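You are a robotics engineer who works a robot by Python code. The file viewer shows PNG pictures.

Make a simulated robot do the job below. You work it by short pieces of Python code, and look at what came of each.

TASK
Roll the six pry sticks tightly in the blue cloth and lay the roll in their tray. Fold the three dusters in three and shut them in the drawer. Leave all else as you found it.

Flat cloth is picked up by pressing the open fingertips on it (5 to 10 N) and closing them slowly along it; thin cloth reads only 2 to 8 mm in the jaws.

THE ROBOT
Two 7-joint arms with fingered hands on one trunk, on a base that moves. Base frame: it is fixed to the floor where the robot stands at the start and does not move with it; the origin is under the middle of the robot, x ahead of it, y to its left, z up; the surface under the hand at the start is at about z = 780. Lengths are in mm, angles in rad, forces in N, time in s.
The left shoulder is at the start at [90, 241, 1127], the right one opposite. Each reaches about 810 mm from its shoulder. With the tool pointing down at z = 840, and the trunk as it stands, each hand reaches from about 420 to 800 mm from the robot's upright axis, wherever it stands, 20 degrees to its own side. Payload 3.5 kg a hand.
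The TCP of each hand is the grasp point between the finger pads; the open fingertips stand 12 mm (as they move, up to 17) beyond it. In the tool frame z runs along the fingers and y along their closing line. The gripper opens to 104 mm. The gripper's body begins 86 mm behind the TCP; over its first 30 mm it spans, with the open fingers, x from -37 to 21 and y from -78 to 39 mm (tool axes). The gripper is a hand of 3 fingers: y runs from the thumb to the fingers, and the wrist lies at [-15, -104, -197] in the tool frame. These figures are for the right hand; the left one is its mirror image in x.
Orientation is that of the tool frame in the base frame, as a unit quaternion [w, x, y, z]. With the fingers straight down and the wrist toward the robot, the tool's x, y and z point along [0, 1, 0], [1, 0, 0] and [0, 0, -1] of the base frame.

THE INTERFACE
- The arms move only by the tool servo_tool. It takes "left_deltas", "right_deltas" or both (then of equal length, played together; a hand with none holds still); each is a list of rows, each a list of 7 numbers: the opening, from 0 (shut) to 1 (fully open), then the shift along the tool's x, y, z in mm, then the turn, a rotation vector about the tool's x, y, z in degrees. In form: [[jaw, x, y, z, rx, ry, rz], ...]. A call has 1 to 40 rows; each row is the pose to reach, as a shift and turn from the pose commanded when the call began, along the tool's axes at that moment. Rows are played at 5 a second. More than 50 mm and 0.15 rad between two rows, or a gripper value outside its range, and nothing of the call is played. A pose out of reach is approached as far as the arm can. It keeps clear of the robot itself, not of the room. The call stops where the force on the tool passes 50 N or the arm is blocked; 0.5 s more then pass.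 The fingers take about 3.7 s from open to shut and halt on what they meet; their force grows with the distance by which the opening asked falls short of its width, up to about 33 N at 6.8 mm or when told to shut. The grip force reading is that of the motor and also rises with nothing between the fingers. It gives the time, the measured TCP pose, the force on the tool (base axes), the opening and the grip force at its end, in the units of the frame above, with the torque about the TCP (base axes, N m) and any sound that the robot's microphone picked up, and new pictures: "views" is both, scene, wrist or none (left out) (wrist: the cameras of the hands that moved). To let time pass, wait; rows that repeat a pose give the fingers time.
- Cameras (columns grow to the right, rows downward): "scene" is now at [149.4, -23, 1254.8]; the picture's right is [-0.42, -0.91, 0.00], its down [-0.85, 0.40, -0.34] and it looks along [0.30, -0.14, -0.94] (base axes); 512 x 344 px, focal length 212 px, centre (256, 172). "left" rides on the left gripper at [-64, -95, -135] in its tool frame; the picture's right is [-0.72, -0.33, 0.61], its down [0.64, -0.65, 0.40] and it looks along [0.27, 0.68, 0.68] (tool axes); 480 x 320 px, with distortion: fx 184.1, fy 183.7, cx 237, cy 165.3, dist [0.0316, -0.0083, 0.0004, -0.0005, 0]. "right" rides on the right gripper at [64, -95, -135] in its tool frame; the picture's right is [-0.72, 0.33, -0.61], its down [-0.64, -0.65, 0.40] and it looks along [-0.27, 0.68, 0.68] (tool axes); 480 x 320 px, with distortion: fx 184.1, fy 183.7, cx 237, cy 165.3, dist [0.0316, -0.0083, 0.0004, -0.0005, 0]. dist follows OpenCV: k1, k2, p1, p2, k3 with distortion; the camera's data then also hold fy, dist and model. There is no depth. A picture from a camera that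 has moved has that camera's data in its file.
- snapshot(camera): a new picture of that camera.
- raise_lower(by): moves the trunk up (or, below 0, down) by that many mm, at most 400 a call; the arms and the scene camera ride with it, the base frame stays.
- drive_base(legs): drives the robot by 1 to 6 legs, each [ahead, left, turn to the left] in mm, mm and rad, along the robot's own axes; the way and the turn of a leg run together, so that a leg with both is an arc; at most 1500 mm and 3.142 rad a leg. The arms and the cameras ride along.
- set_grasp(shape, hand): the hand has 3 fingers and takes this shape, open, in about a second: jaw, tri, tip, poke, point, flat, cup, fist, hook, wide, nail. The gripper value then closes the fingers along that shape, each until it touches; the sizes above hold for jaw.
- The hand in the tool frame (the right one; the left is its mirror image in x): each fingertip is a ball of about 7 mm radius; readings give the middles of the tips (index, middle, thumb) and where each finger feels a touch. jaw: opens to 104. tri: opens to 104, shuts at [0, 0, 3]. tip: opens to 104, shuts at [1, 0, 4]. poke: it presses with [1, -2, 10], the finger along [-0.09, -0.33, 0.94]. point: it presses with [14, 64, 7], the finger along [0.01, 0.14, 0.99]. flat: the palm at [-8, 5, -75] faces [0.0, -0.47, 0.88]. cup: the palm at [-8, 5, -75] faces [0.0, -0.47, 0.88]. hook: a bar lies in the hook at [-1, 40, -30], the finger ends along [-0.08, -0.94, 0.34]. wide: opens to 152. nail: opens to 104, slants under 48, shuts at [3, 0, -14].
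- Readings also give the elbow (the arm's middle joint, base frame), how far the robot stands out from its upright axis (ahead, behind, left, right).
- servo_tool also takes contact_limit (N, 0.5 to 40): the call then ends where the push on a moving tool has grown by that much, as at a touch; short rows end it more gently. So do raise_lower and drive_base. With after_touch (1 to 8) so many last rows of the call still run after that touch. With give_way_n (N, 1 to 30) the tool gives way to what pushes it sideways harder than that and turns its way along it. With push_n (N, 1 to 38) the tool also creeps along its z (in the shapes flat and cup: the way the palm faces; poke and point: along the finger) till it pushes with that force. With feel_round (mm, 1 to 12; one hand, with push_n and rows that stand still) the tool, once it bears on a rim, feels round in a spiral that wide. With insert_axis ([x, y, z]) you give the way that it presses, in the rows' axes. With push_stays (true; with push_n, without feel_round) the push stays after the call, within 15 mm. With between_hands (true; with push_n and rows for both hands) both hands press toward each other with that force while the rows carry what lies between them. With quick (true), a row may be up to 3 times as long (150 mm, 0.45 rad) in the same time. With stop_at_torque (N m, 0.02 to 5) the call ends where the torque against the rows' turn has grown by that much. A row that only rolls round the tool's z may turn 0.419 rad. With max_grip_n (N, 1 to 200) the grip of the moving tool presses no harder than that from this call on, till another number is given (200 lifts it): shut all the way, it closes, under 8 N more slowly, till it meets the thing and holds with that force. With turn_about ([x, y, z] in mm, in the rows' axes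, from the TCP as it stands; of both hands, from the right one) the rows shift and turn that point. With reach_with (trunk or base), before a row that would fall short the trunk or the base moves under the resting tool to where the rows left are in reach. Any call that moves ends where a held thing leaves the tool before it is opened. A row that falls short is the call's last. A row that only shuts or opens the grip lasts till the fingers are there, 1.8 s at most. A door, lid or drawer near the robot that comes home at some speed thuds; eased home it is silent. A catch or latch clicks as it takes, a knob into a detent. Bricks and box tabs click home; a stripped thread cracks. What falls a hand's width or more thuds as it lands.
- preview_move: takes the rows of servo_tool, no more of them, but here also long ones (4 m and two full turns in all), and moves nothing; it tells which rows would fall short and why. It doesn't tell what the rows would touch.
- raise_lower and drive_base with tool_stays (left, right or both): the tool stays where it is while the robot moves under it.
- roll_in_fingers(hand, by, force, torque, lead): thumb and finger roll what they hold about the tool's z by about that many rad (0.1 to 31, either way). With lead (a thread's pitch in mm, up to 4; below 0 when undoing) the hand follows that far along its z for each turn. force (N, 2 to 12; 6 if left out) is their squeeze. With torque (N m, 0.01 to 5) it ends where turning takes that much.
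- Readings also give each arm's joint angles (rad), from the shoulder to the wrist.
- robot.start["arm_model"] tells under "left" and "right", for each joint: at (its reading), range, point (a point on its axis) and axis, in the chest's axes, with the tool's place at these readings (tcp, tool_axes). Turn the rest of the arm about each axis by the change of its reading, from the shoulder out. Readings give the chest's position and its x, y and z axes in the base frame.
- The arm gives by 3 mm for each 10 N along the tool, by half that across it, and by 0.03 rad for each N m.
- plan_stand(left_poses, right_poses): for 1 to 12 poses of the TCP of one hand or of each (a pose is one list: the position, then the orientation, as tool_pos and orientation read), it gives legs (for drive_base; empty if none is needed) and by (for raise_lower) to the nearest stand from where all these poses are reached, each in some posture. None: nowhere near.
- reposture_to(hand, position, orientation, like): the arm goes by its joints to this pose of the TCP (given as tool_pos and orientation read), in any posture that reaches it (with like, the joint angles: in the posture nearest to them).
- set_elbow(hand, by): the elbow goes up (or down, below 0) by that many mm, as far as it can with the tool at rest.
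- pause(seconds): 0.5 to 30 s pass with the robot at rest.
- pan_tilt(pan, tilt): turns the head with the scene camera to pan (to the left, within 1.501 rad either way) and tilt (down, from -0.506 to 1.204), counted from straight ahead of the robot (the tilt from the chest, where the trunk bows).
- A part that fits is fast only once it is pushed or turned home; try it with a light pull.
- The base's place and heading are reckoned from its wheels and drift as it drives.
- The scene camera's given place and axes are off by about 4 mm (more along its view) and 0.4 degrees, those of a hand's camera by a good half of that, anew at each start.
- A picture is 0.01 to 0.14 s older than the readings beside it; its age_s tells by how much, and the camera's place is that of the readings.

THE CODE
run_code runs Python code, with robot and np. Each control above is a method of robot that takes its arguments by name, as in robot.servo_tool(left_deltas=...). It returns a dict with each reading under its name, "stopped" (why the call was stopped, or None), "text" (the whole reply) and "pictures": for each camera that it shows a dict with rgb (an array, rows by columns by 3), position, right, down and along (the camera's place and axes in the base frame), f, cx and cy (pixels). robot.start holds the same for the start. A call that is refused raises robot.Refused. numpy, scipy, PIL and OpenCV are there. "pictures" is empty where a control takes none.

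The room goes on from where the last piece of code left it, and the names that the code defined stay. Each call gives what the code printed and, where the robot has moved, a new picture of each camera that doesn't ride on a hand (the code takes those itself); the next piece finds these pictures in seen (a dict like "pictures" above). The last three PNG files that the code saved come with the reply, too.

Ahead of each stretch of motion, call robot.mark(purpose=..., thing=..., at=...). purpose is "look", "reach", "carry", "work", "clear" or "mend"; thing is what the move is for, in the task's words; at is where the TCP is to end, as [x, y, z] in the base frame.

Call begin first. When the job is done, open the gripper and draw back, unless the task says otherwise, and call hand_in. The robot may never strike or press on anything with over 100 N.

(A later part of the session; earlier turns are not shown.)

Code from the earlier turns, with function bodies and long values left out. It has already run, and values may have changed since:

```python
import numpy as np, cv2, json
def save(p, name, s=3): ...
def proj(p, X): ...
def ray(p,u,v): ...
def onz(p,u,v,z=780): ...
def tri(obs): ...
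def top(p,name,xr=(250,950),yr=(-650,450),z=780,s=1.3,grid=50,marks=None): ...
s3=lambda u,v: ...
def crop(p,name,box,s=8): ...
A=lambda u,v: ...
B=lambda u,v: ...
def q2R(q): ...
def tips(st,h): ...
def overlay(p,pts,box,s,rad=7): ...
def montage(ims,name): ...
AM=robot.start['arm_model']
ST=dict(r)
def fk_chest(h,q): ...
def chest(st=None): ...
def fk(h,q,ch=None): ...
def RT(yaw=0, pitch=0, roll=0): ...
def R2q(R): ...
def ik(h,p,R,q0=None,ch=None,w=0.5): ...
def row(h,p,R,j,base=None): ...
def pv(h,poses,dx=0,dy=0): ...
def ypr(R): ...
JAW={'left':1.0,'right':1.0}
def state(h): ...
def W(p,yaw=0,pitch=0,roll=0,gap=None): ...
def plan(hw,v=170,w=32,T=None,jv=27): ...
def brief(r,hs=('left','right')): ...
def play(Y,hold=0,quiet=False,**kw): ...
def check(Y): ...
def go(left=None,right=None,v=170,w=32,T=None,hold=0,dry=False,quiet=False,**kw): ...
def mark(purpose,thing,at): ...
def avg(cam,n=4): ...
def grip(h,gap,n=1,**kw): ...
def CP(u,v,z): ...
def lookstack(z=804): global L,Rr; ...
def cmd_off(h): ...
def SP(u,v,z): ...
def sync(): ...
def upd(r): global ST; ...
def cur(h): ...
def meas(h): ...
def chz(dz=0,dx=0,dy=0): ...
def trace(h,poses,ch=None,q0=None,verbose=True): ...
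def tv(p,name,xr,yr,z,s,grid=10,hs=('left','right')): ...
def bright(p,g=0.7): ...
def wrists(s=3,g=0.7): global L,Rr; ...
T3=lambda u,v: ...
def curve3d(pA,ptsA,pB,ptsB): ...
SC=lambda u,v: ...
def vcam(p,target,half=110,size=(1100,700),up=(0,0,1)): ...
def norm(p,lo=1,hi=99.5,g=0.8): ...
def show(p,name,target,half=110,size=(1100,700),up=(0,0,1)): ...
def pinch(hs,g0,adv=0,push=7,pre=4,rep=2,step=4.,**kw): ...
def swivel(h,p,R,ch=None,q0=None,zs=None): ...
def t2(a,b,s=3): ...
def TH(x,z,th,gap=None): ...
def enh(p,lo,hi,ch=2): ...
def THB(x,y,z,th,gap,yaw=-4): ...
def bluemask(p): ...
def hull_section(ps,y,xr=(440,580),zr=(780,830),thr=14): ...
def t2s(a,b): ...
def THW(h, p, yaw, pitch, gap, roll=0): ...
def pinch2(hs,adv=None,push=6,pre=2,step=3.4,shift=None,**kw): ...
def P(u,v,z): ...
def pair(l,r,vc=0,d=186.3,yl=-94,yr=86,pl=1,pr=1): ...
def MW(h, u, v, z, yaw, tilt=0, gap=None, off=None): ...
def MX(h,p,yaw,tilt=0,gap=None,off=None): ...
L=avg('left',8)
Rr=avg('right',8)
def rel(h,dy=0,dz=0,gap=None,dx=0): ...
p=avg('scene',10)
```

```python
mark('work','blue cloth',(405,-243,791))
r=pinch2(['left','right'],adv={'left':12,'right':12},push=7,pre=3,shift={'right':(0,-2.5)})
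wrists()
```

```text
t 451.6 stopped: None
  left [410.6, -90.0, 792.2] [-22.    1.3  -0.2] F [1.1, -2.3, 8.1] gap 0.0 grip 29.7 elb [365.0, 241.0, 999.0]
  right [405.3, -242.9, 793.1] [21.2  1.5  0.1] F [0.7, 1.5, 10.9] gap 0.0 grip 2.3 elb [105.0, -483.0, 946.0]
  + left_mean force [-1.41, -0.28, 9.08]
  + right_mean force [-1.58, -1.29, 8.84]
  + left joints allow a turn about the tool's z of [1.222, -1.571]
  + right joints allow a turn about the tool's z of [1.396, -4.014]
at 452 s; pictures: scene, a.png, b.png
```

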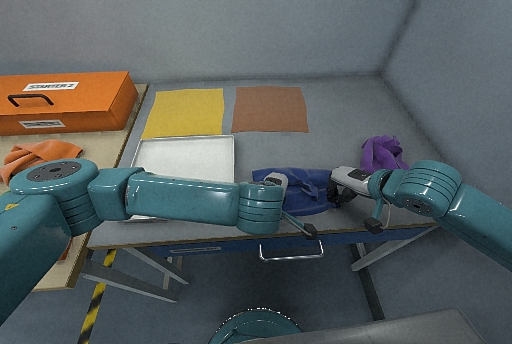

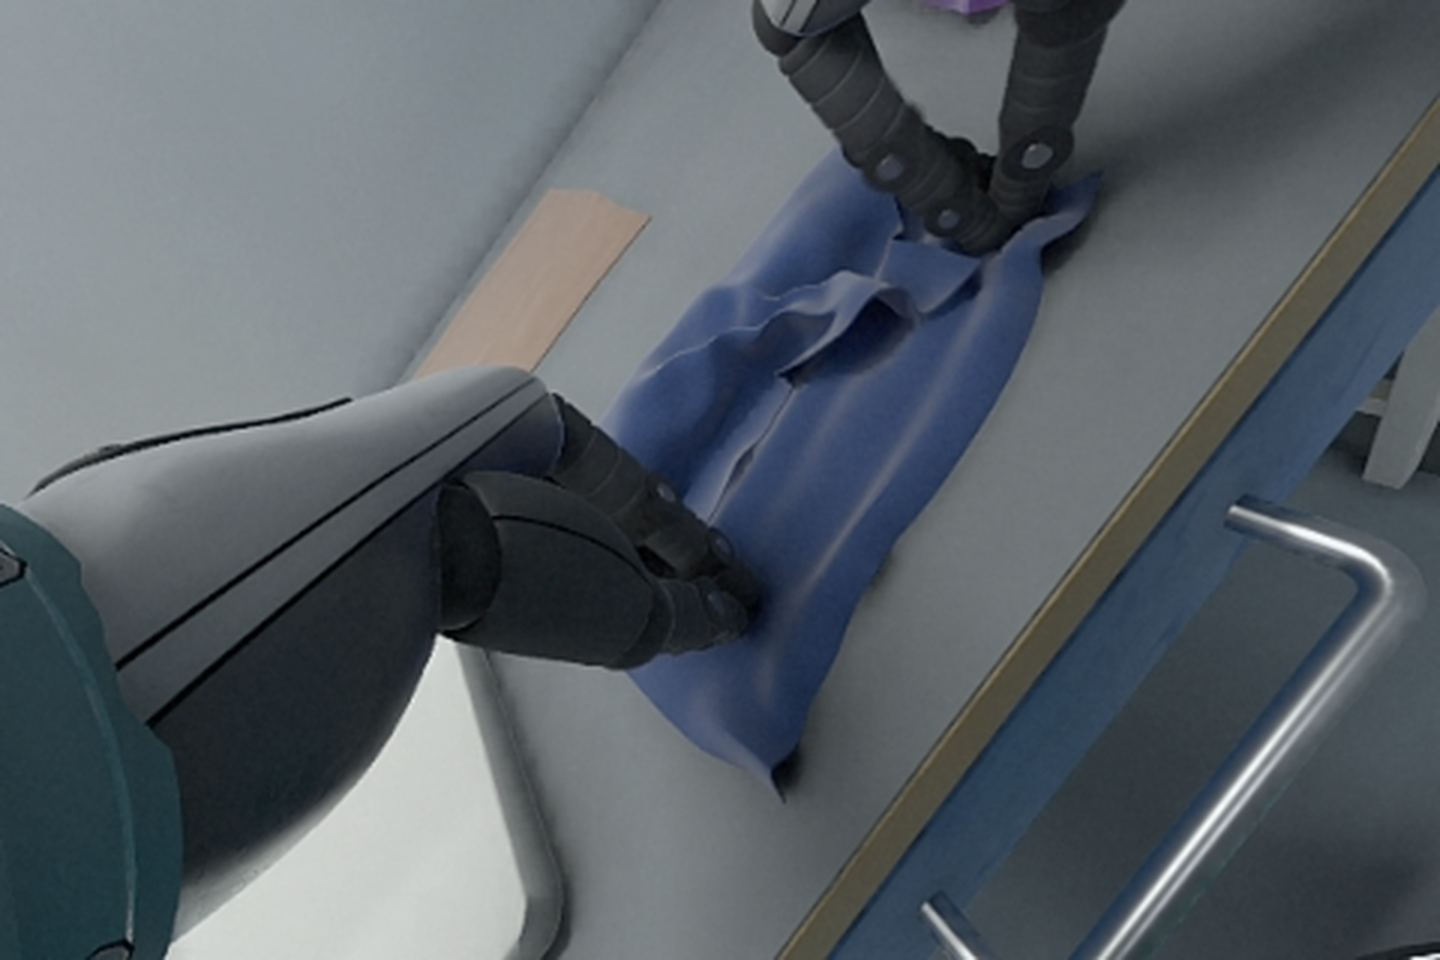

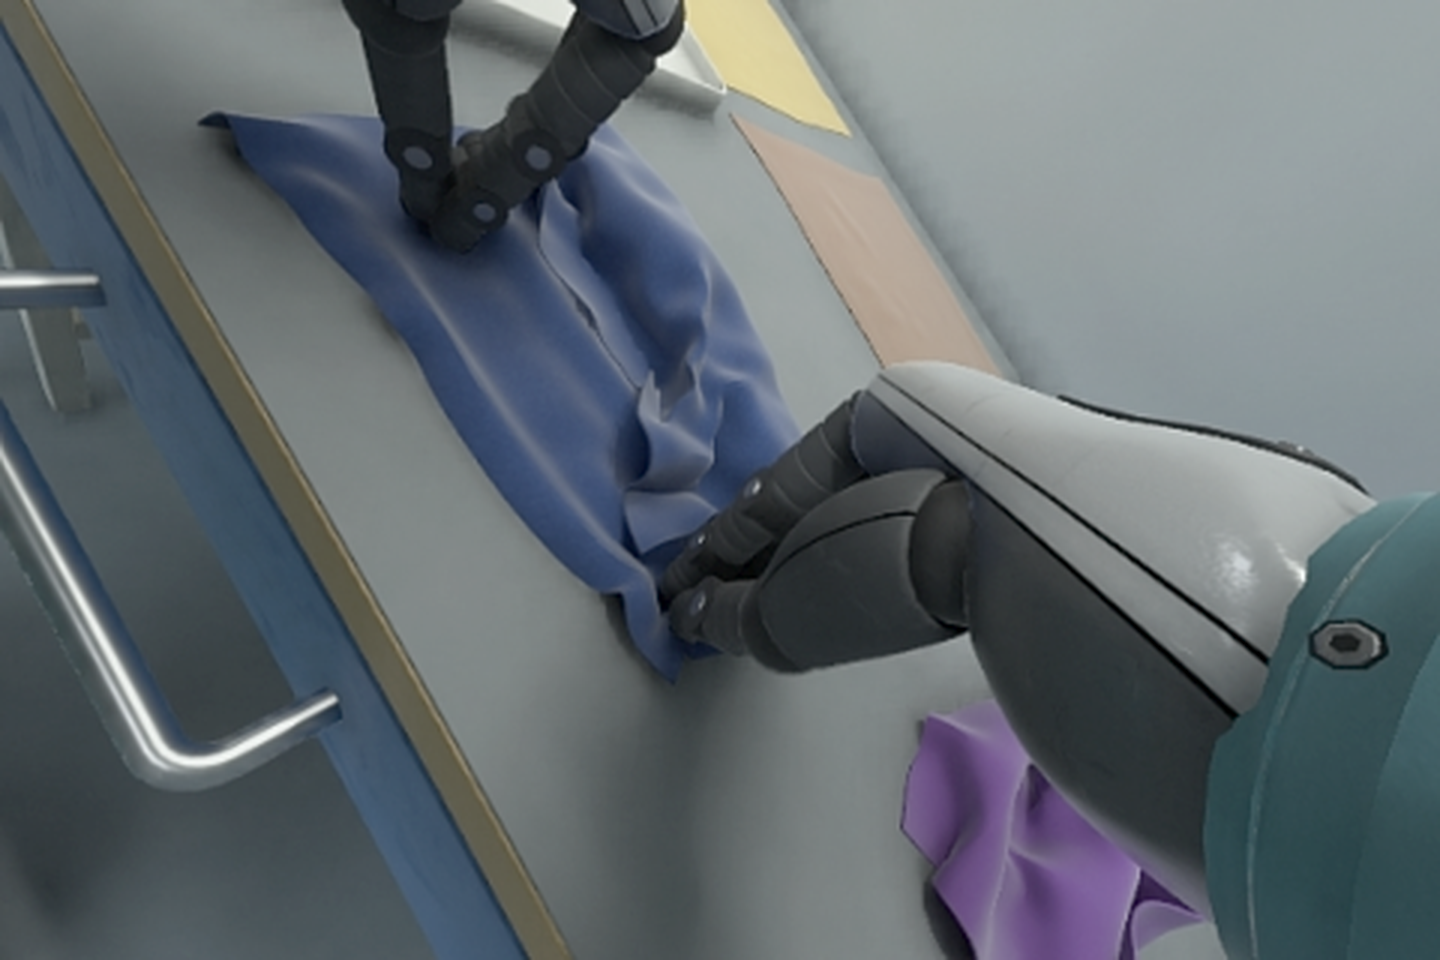

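```python
mark('mend','blue cloth',(385,-240,815))
JAW['left']=JAW['right']=0.
r=go(left=[W((409,-89,806),-22,1,0,gap=4),W((396,-80,818),-22,1,0,gap=30)],right=[W((405,-243,807),21,1,0,gap=4),W((392,-243,820),21,1,0,gap=30)],T=[0.4,1.0])
wrists()
show(L,'a.png',(385,-120,786),half=100)
show(Rr,'b.png',(385,-200,786),half=90)
tv(Rr,'c.png',(345,485),(-290,-30),784,5)
```

```text
t 453.6 stopped: None
  left [396.2, -80.2, 818.7] [-21.9   1.   -0.1] F [0.1, -0.7, -0.1] gap 26.7 grip 0.1 elb [368.0, 246.0, 1006.0]
  right [392.0, -242.5, 820.0] [20.7  0.3 -0.2] F [0.6, 0.1, -0.6] gap 27.0 grip 0.1 elb [109.0, -491.0, 957.0]
  + left joints allow a turn about the tool's z of [3.316, -1.745]
  + right joints allow a turn about the tool's z of [0.0, -4.014]
at 454 s; pictures: scene, a.png, b.png, c.png
```

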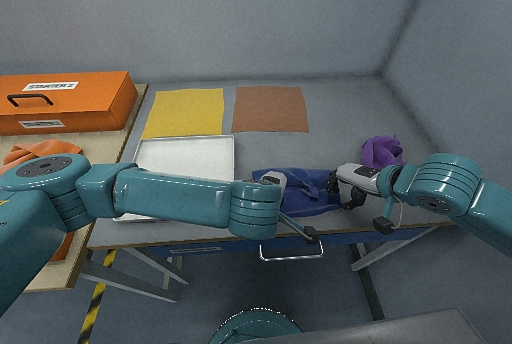

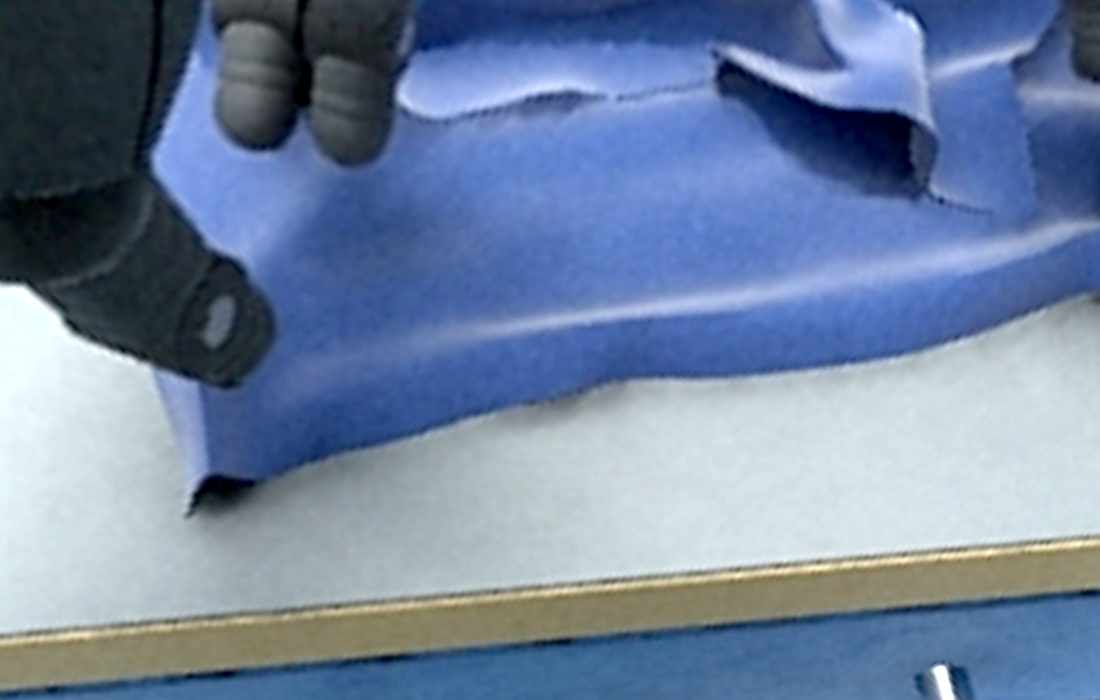

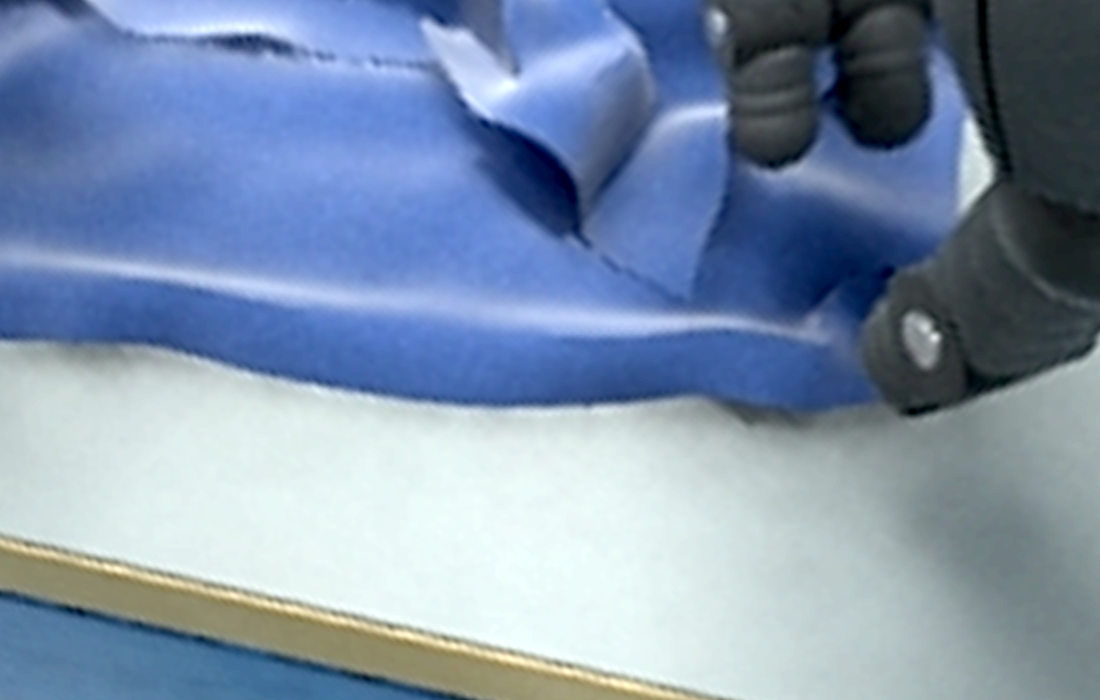

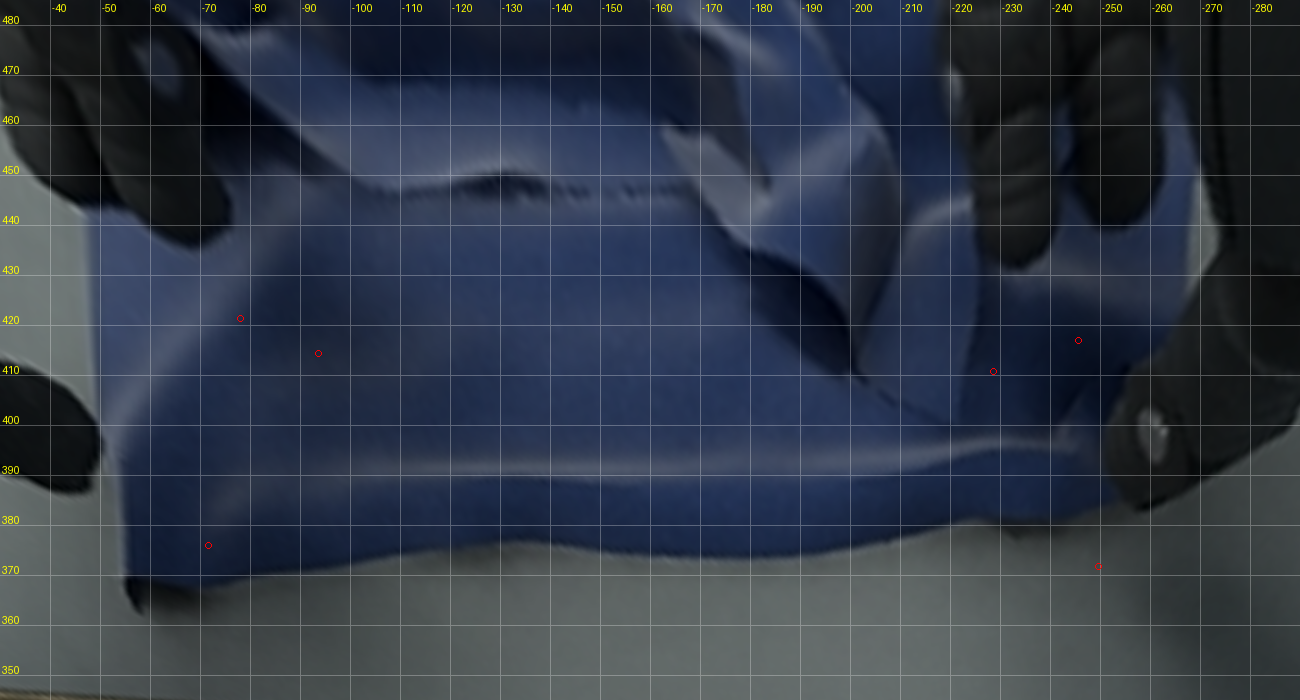

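```python
mark('mend','blue cloth',(413,-242,791))
r=go(left=[W((392,-101,808),-17,2,0,gap=40),W((392,-103,794.5),-17,2,0,gap=40)],right=[W((399,-246,809),16,2,0,gap=40),W((399,-246,794.5),16,2,0,gap=40)],T=[0.7,0.5])
print(tips(ST,'left'),tips(ST,'right'))
wrists()
tv(L,'a.png',(345,485),(-190,-20),784,6)
tv(Rr,'b.png',(345,485),(-310,-140),784,6)
```

```text
t 455.1 stopped: None
  left [391.9, -103.2, 794.4] [-17.2   1.7   0.2] F [-0.5, -0.4, 0.2] gap 37.8 grip 0.1 elb [361.0, 215.0, 992.0]
  right [399.3, -245.9, 794.7] [16.4  1.6  0. ] F [0.9, 0.2, 0.2] gap 38.1 grip 0.0 elb [98.0, -481.0, 941.0]
  + left joints allow a turn about the tool's z of [1.222, -1.222]
  + right joints allow a turn about the tool's z of [1.222, -4.189]
[[ 415.95451852 -116.10141815  791.47535501]
 [ 420.6257205  -100.6942999   791.72148386]
 [ 366.96629976  -94.40417394  791.32038374]] [[ 424.03636046 -232.87463779  791.04590495]
 [ 428.45405617 -248.98305365  791.63148422]
 [ 373.44282156 -254.3528045   790.35875371]]
at 455 s; pictures: scene, a.png, b.png
```

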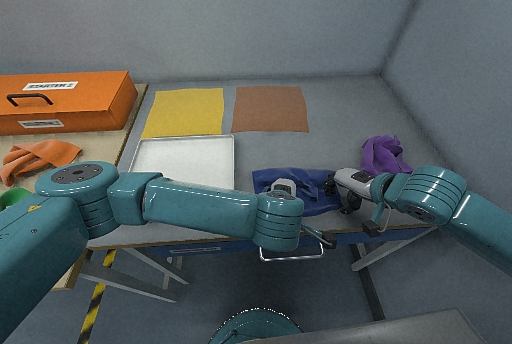

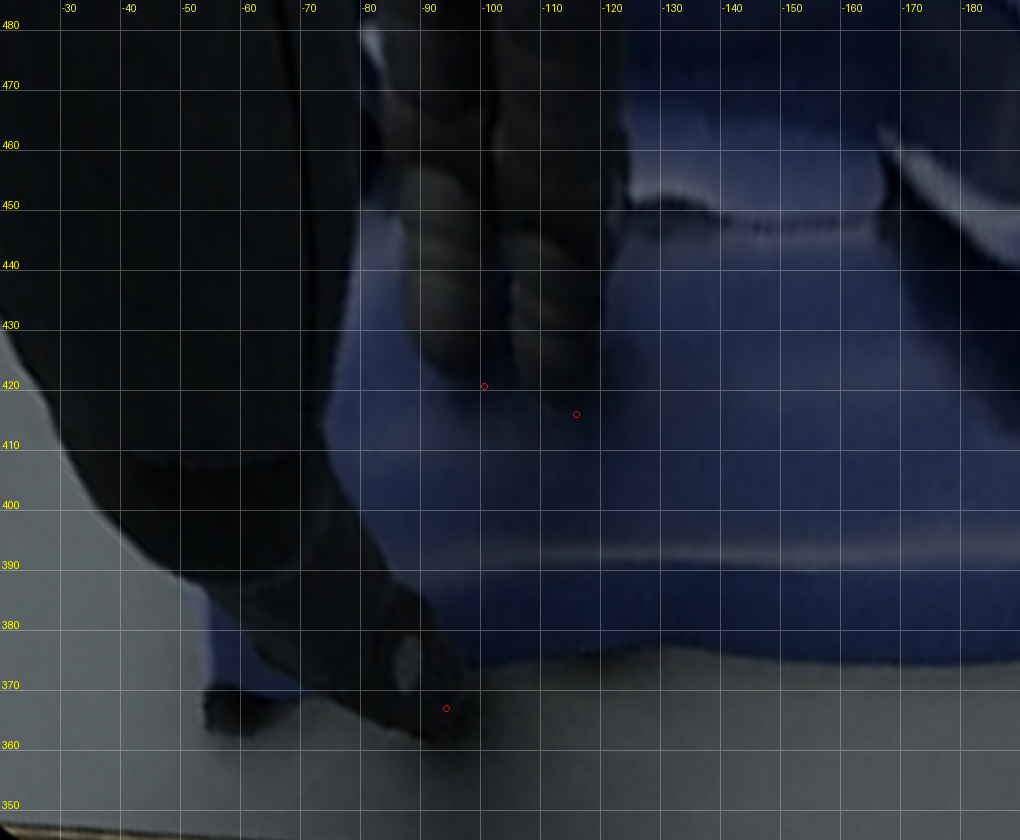

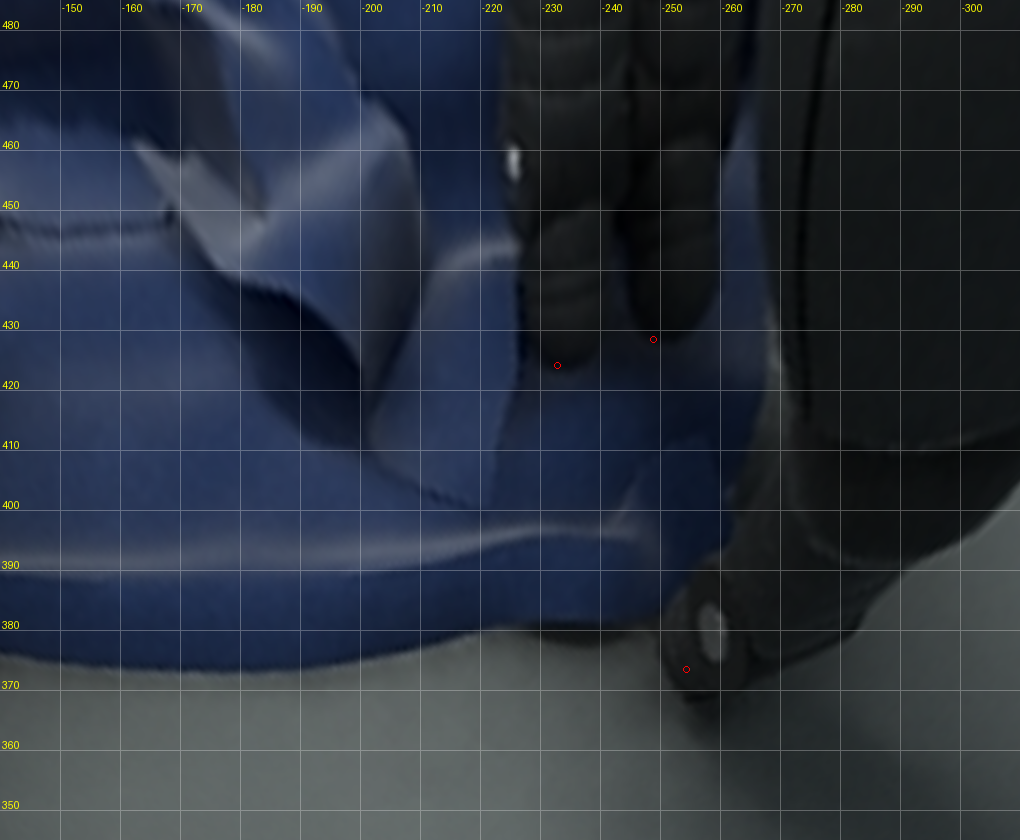

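```python
mark('mend','blue cloth',(410,-243,791))
r=pinch2(['left','right'],adv={'left':11,'right':11},push=7,pre=3,step=3.05,shift={'left':(1,0)})
wrists()
```

```text
t 463.2 stopped: None
  left [402.7, -107.1, 790.5] [-17.4   1.9  -0.1] F [-2.7, -0.2, 7.1] gap 4.8 grip 33.4 elb [361.0, 214.0, 990.0]
  right [409.5, -242.3, 791.2] [16.4  2.4 -0.1] F [-0.9, -1.8, 7.7] gap 3.0 grip 32.9 elb [104.0, -475.0, 934.0]
  + left_mean force [-2.64, 0.09, 7.36]
  + left_touch [[-9.0, 7.3, 11.3], None, None]
  + right_mean force [-0.84, -1.45, 7.41]
  + right_touch [[10.2, 7.8, 10.4], None, None]
  + left joints allow a turn about the tool's z of [1.222, -1.222]
  + right joints allow a turn about the tool's z of [1.047, -4.014]
at 463 s; pictures: scene, a.png, b.png
```

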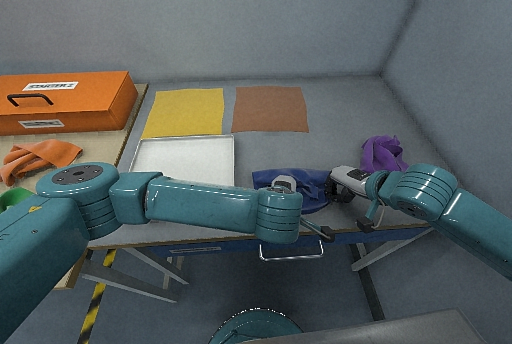

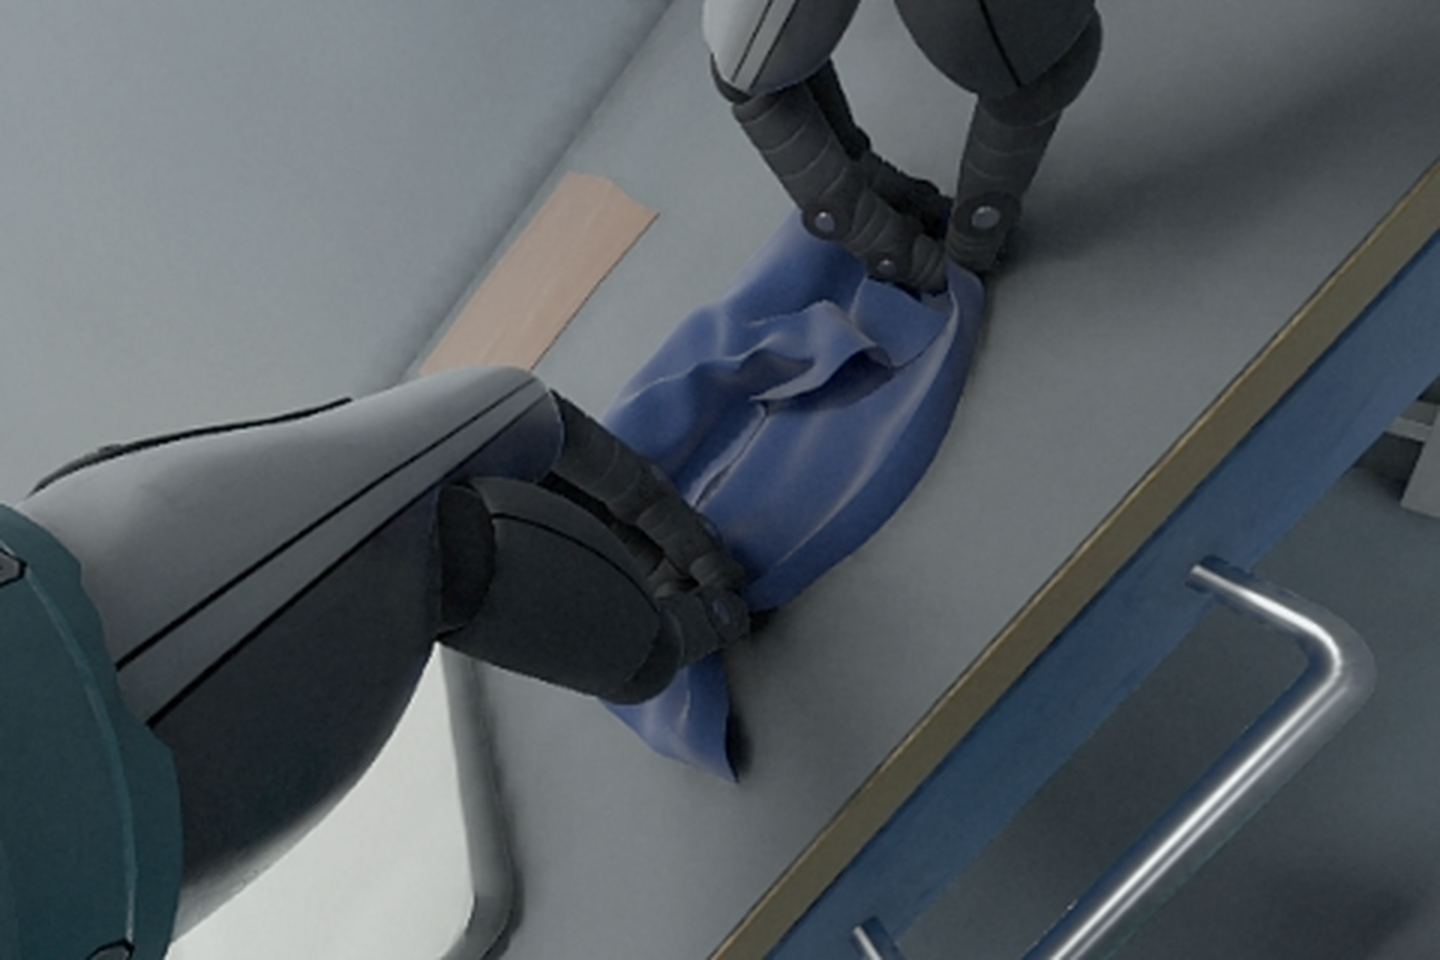

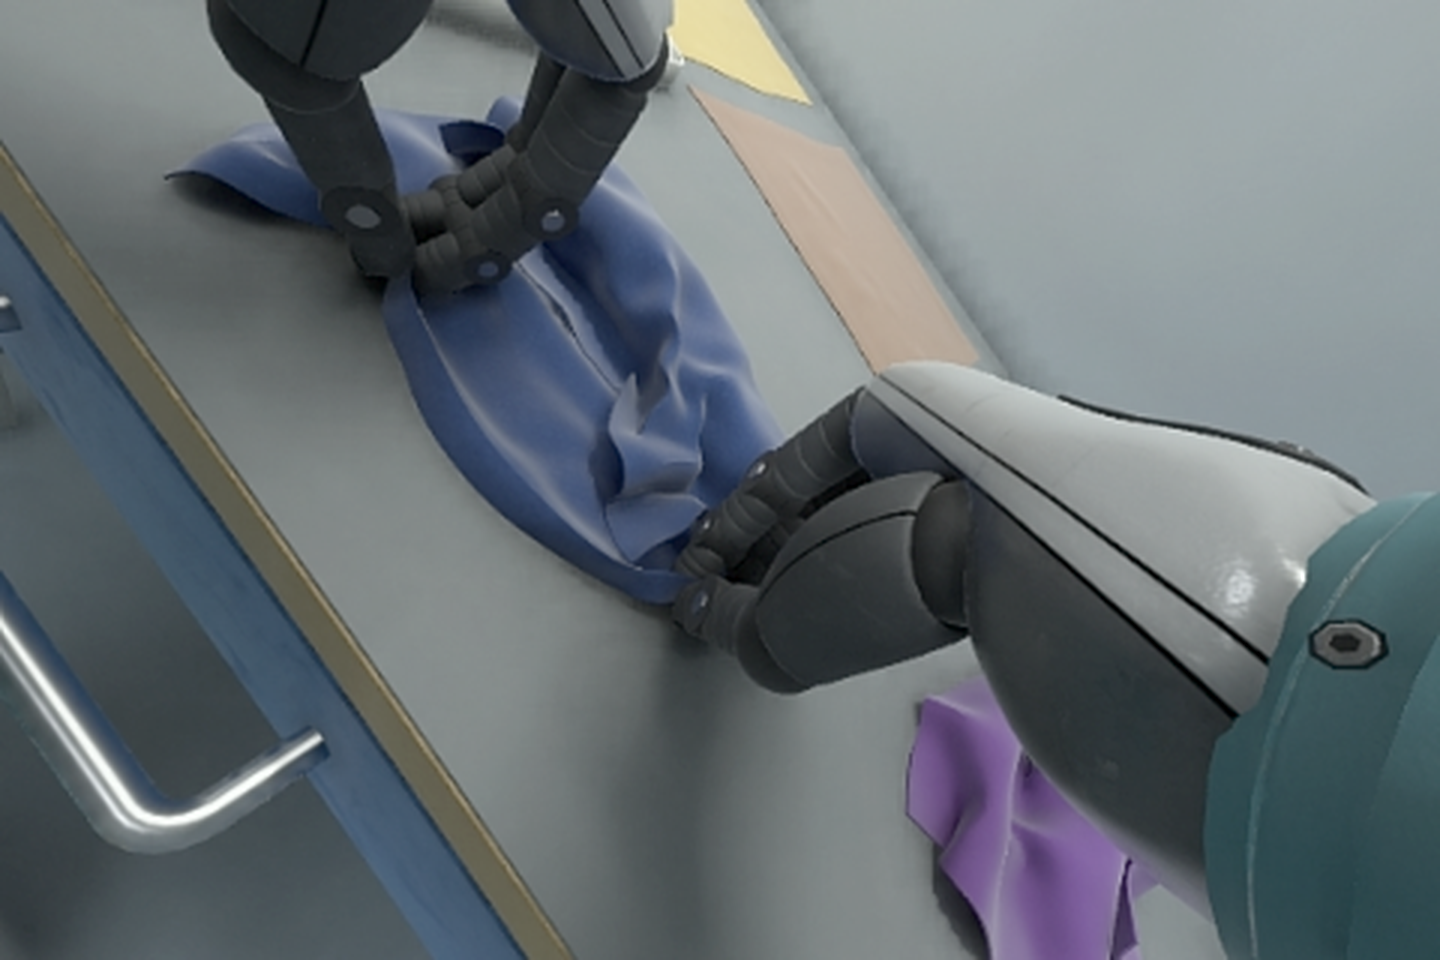

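```python
wl=[W((406,-107,808),-17,2,0),W((422,-107.5,838),-17,2,0),W((452,-108,861),-17,2,0),W((484,-109,877),-17,2,0),W((499,-109,888),-17,2,0)]
wr=[W((411,-242,805),16,2,0),W((421,-242,824),16,2,0),W((441,-241.5,842),16,2,0),W((473,-243,864),15,2,0),W((495,-244.5,884),14,2,0)]
mark('work','blue cloth',wr[-1])
r=go(left=wl,right=wr,T=[0.5,0.5,0.6,0.8,0.9])
wrists()
p=avg('scene',8); show(p,'c.png',(500,-162,810),half=150)
```

```text
t 467.2 stopped: None
  left [498.5, -109.5, 887.0] [-16.9   1.7   0.4] F [-0.5, -0.6, -0.9] gap 2.1 grip 32.8 elb [382.0, 213.0, 1049.0]
  right [495.7, -244.7, 883.7] [13.9  1.6  0.1] F [-0.4, -0.1, -0.8] gap 1.5 grip 32.7 elb [211.0, -450.0, 943.0]
  + left joints allow a turn about the tool's z of [2.094, -1.047]
  + right joints allow a turn about the tool's z of [0.698, -3.665]
at 467 s; pictures: scene, a.png, b.png, c.png
```

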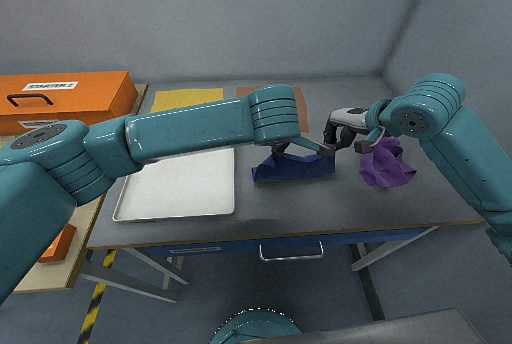

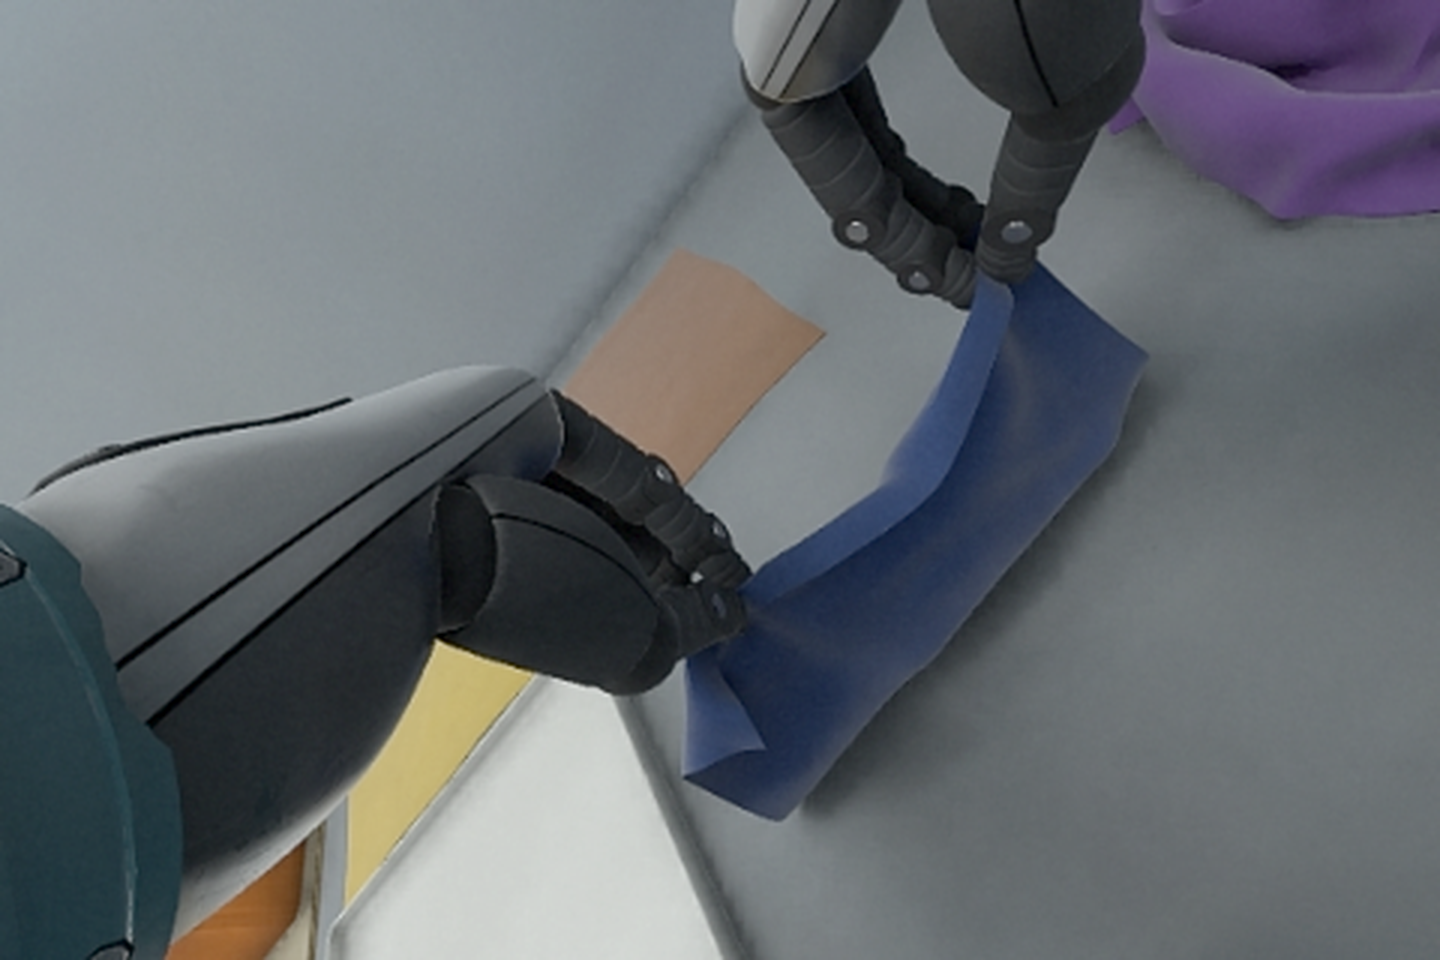

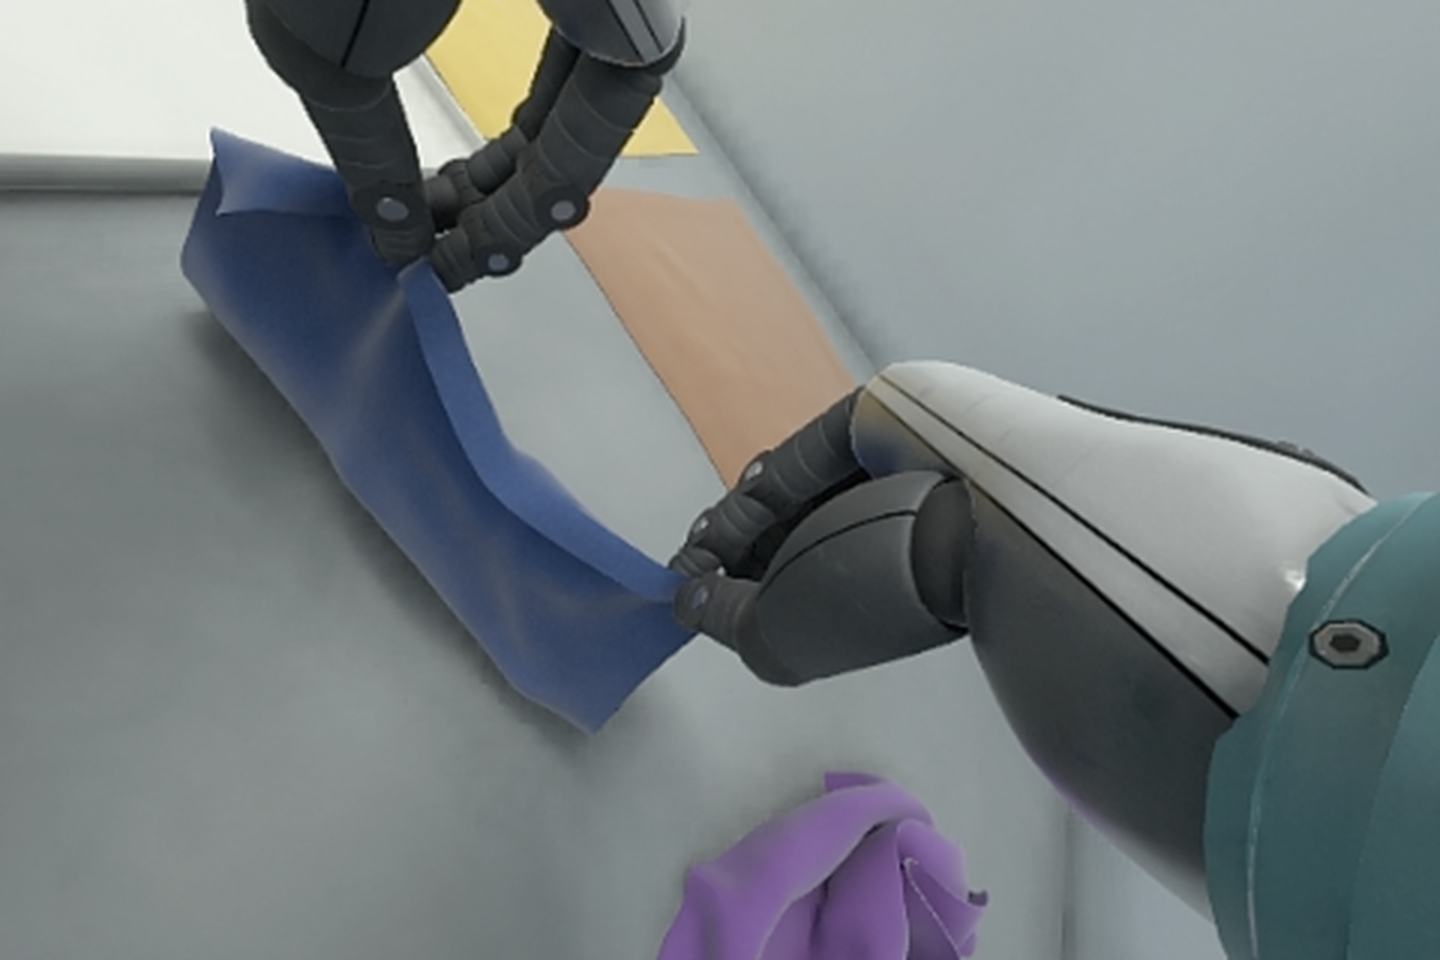

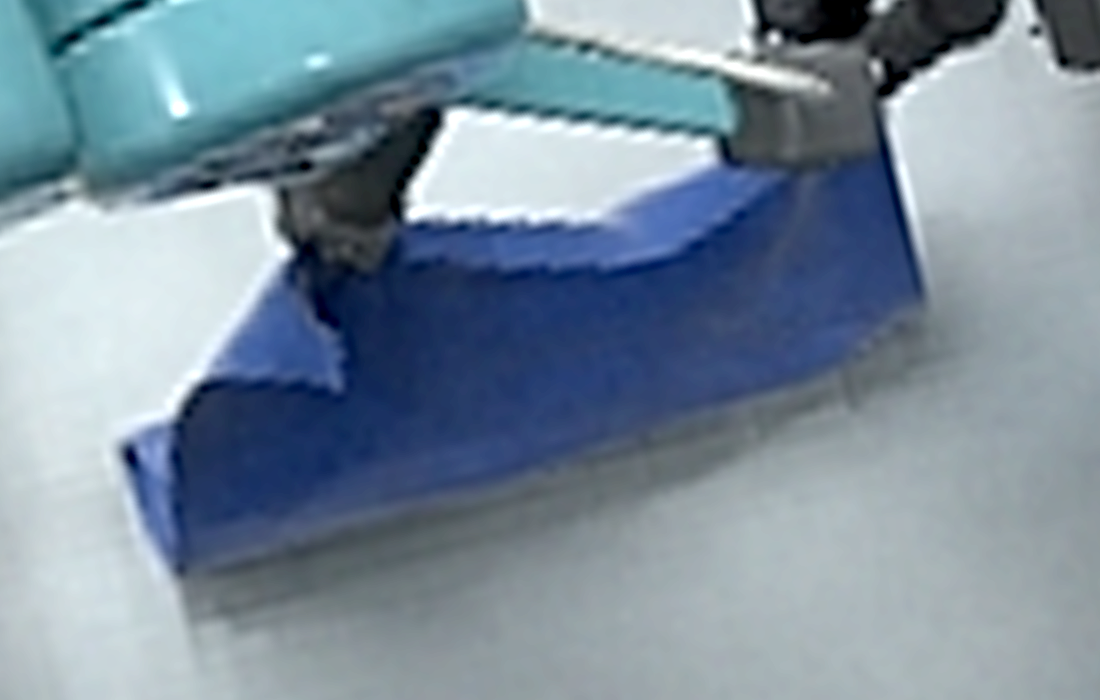

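```python
for nm,a,b in [('foot mid',(965,618),(385,520)),('foot right',(1112,452),(515,688)),('right end',(1148,355),(597,733)),('left end',(783,820),(183,265)),('apex mid',(885,480),(507,445)),('edge mid',(938,490),(493,492))]:
    print(nm,t2(a,b))
top(p,'c.png',xr=(440,620),yr=(-300,-20),z=790,s=4.3,grid=20)
```

```text
foot mid (array([ 485.60519427, -151.90471993,  781.48481088]), array([1., 1.]))
foot right (array([ 479.50384306, -237.55838403,  783.82489014]), array([0.3, 0.3]))
right end (array([ 486.2398989 , -272.55070532,  797.03384753]), array([0.5, 0.5]))
left end (array([483.35205166, -45.34025438, 804.09638503]), array([0.9, 0.9]))
apex mid (array([ 492.22638393, -170.00038557,  869.70828789]), array([0.7, 0.7]))
edge mid (array([ 484.89878168, -177.90265597,  856.08746582]), array([0.4, 0.4]))
at 467 s; pictures: c.png
```

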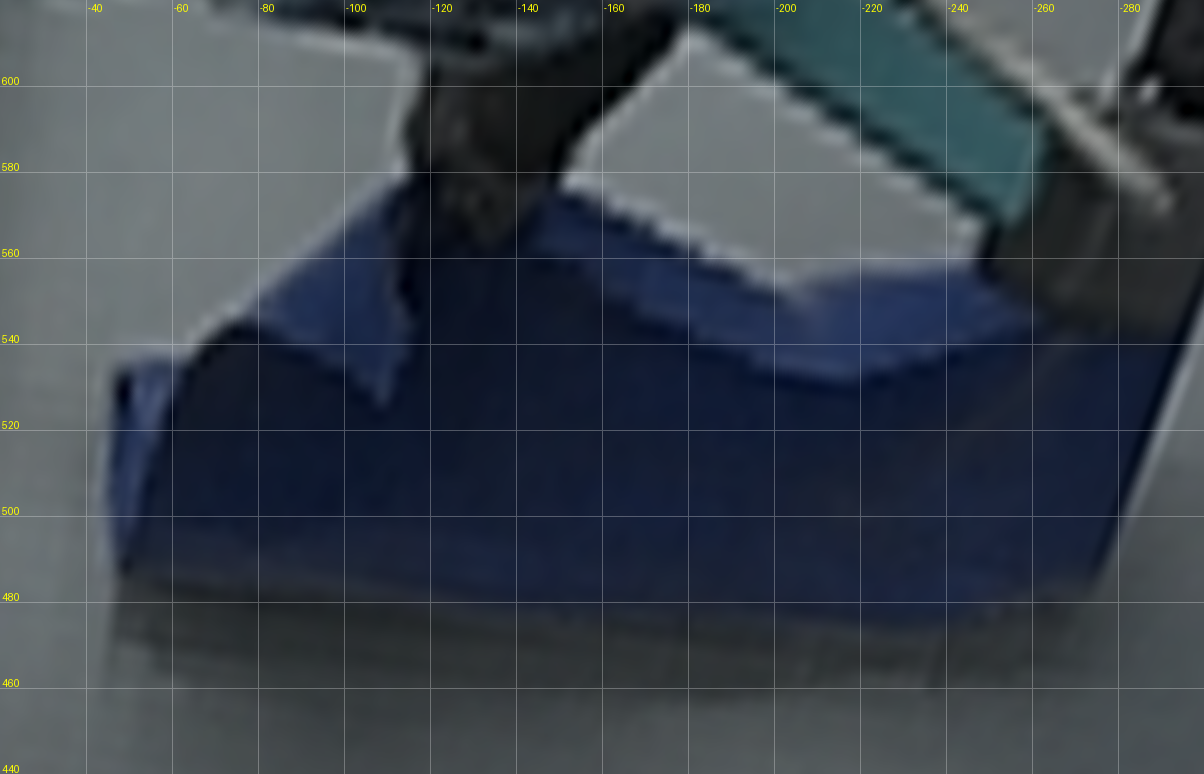

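```python
wl=[W((522,-108.5,891),-17,0,0),W((552,-109,875),-17,-3,0),W((572,-110,843),-17,-7,0),W((573,-110,808),-17,-9,0)]
wr=[W((515,-247.5,889),12,0,0),W((544,-248.5,874),11,-3,0),W((564,-249.5,843),11,-7,0),W((565,-249.5,808),11,-9,0)]
mark('work','blue cloth',wr[-1])
r=go(left=wl,right=wr,T=[0.6,0.6,0.7,0.9])
wrists()
p=avg('scene',8); show(p,'c.png',(520,-162,800),half=150)
```

```text
t 470.4 stopped: None
  left [572.7, -109.7, 807.9] [-16.8  -8.8  -0.5] F [-0.4, -0.7, -0.5] gap 2.1 grip 33.7 elb [372.0, 171.0, 1041.0]
  right [564.3, -249.4, 807.5] [11.  -9.   0.3] F [0.2, 0.1, 0.1] gap 1.5 grip 32.9 elb [260.0, -403.0, 935.0]
  + left joints allow a turn about the tool's z of [1.047, -0.524]
  + right joints allow a turn about the tool's z of [1.047, -1.745]
at 471 s; pictures: scene, a.png, b.png, c.png
```

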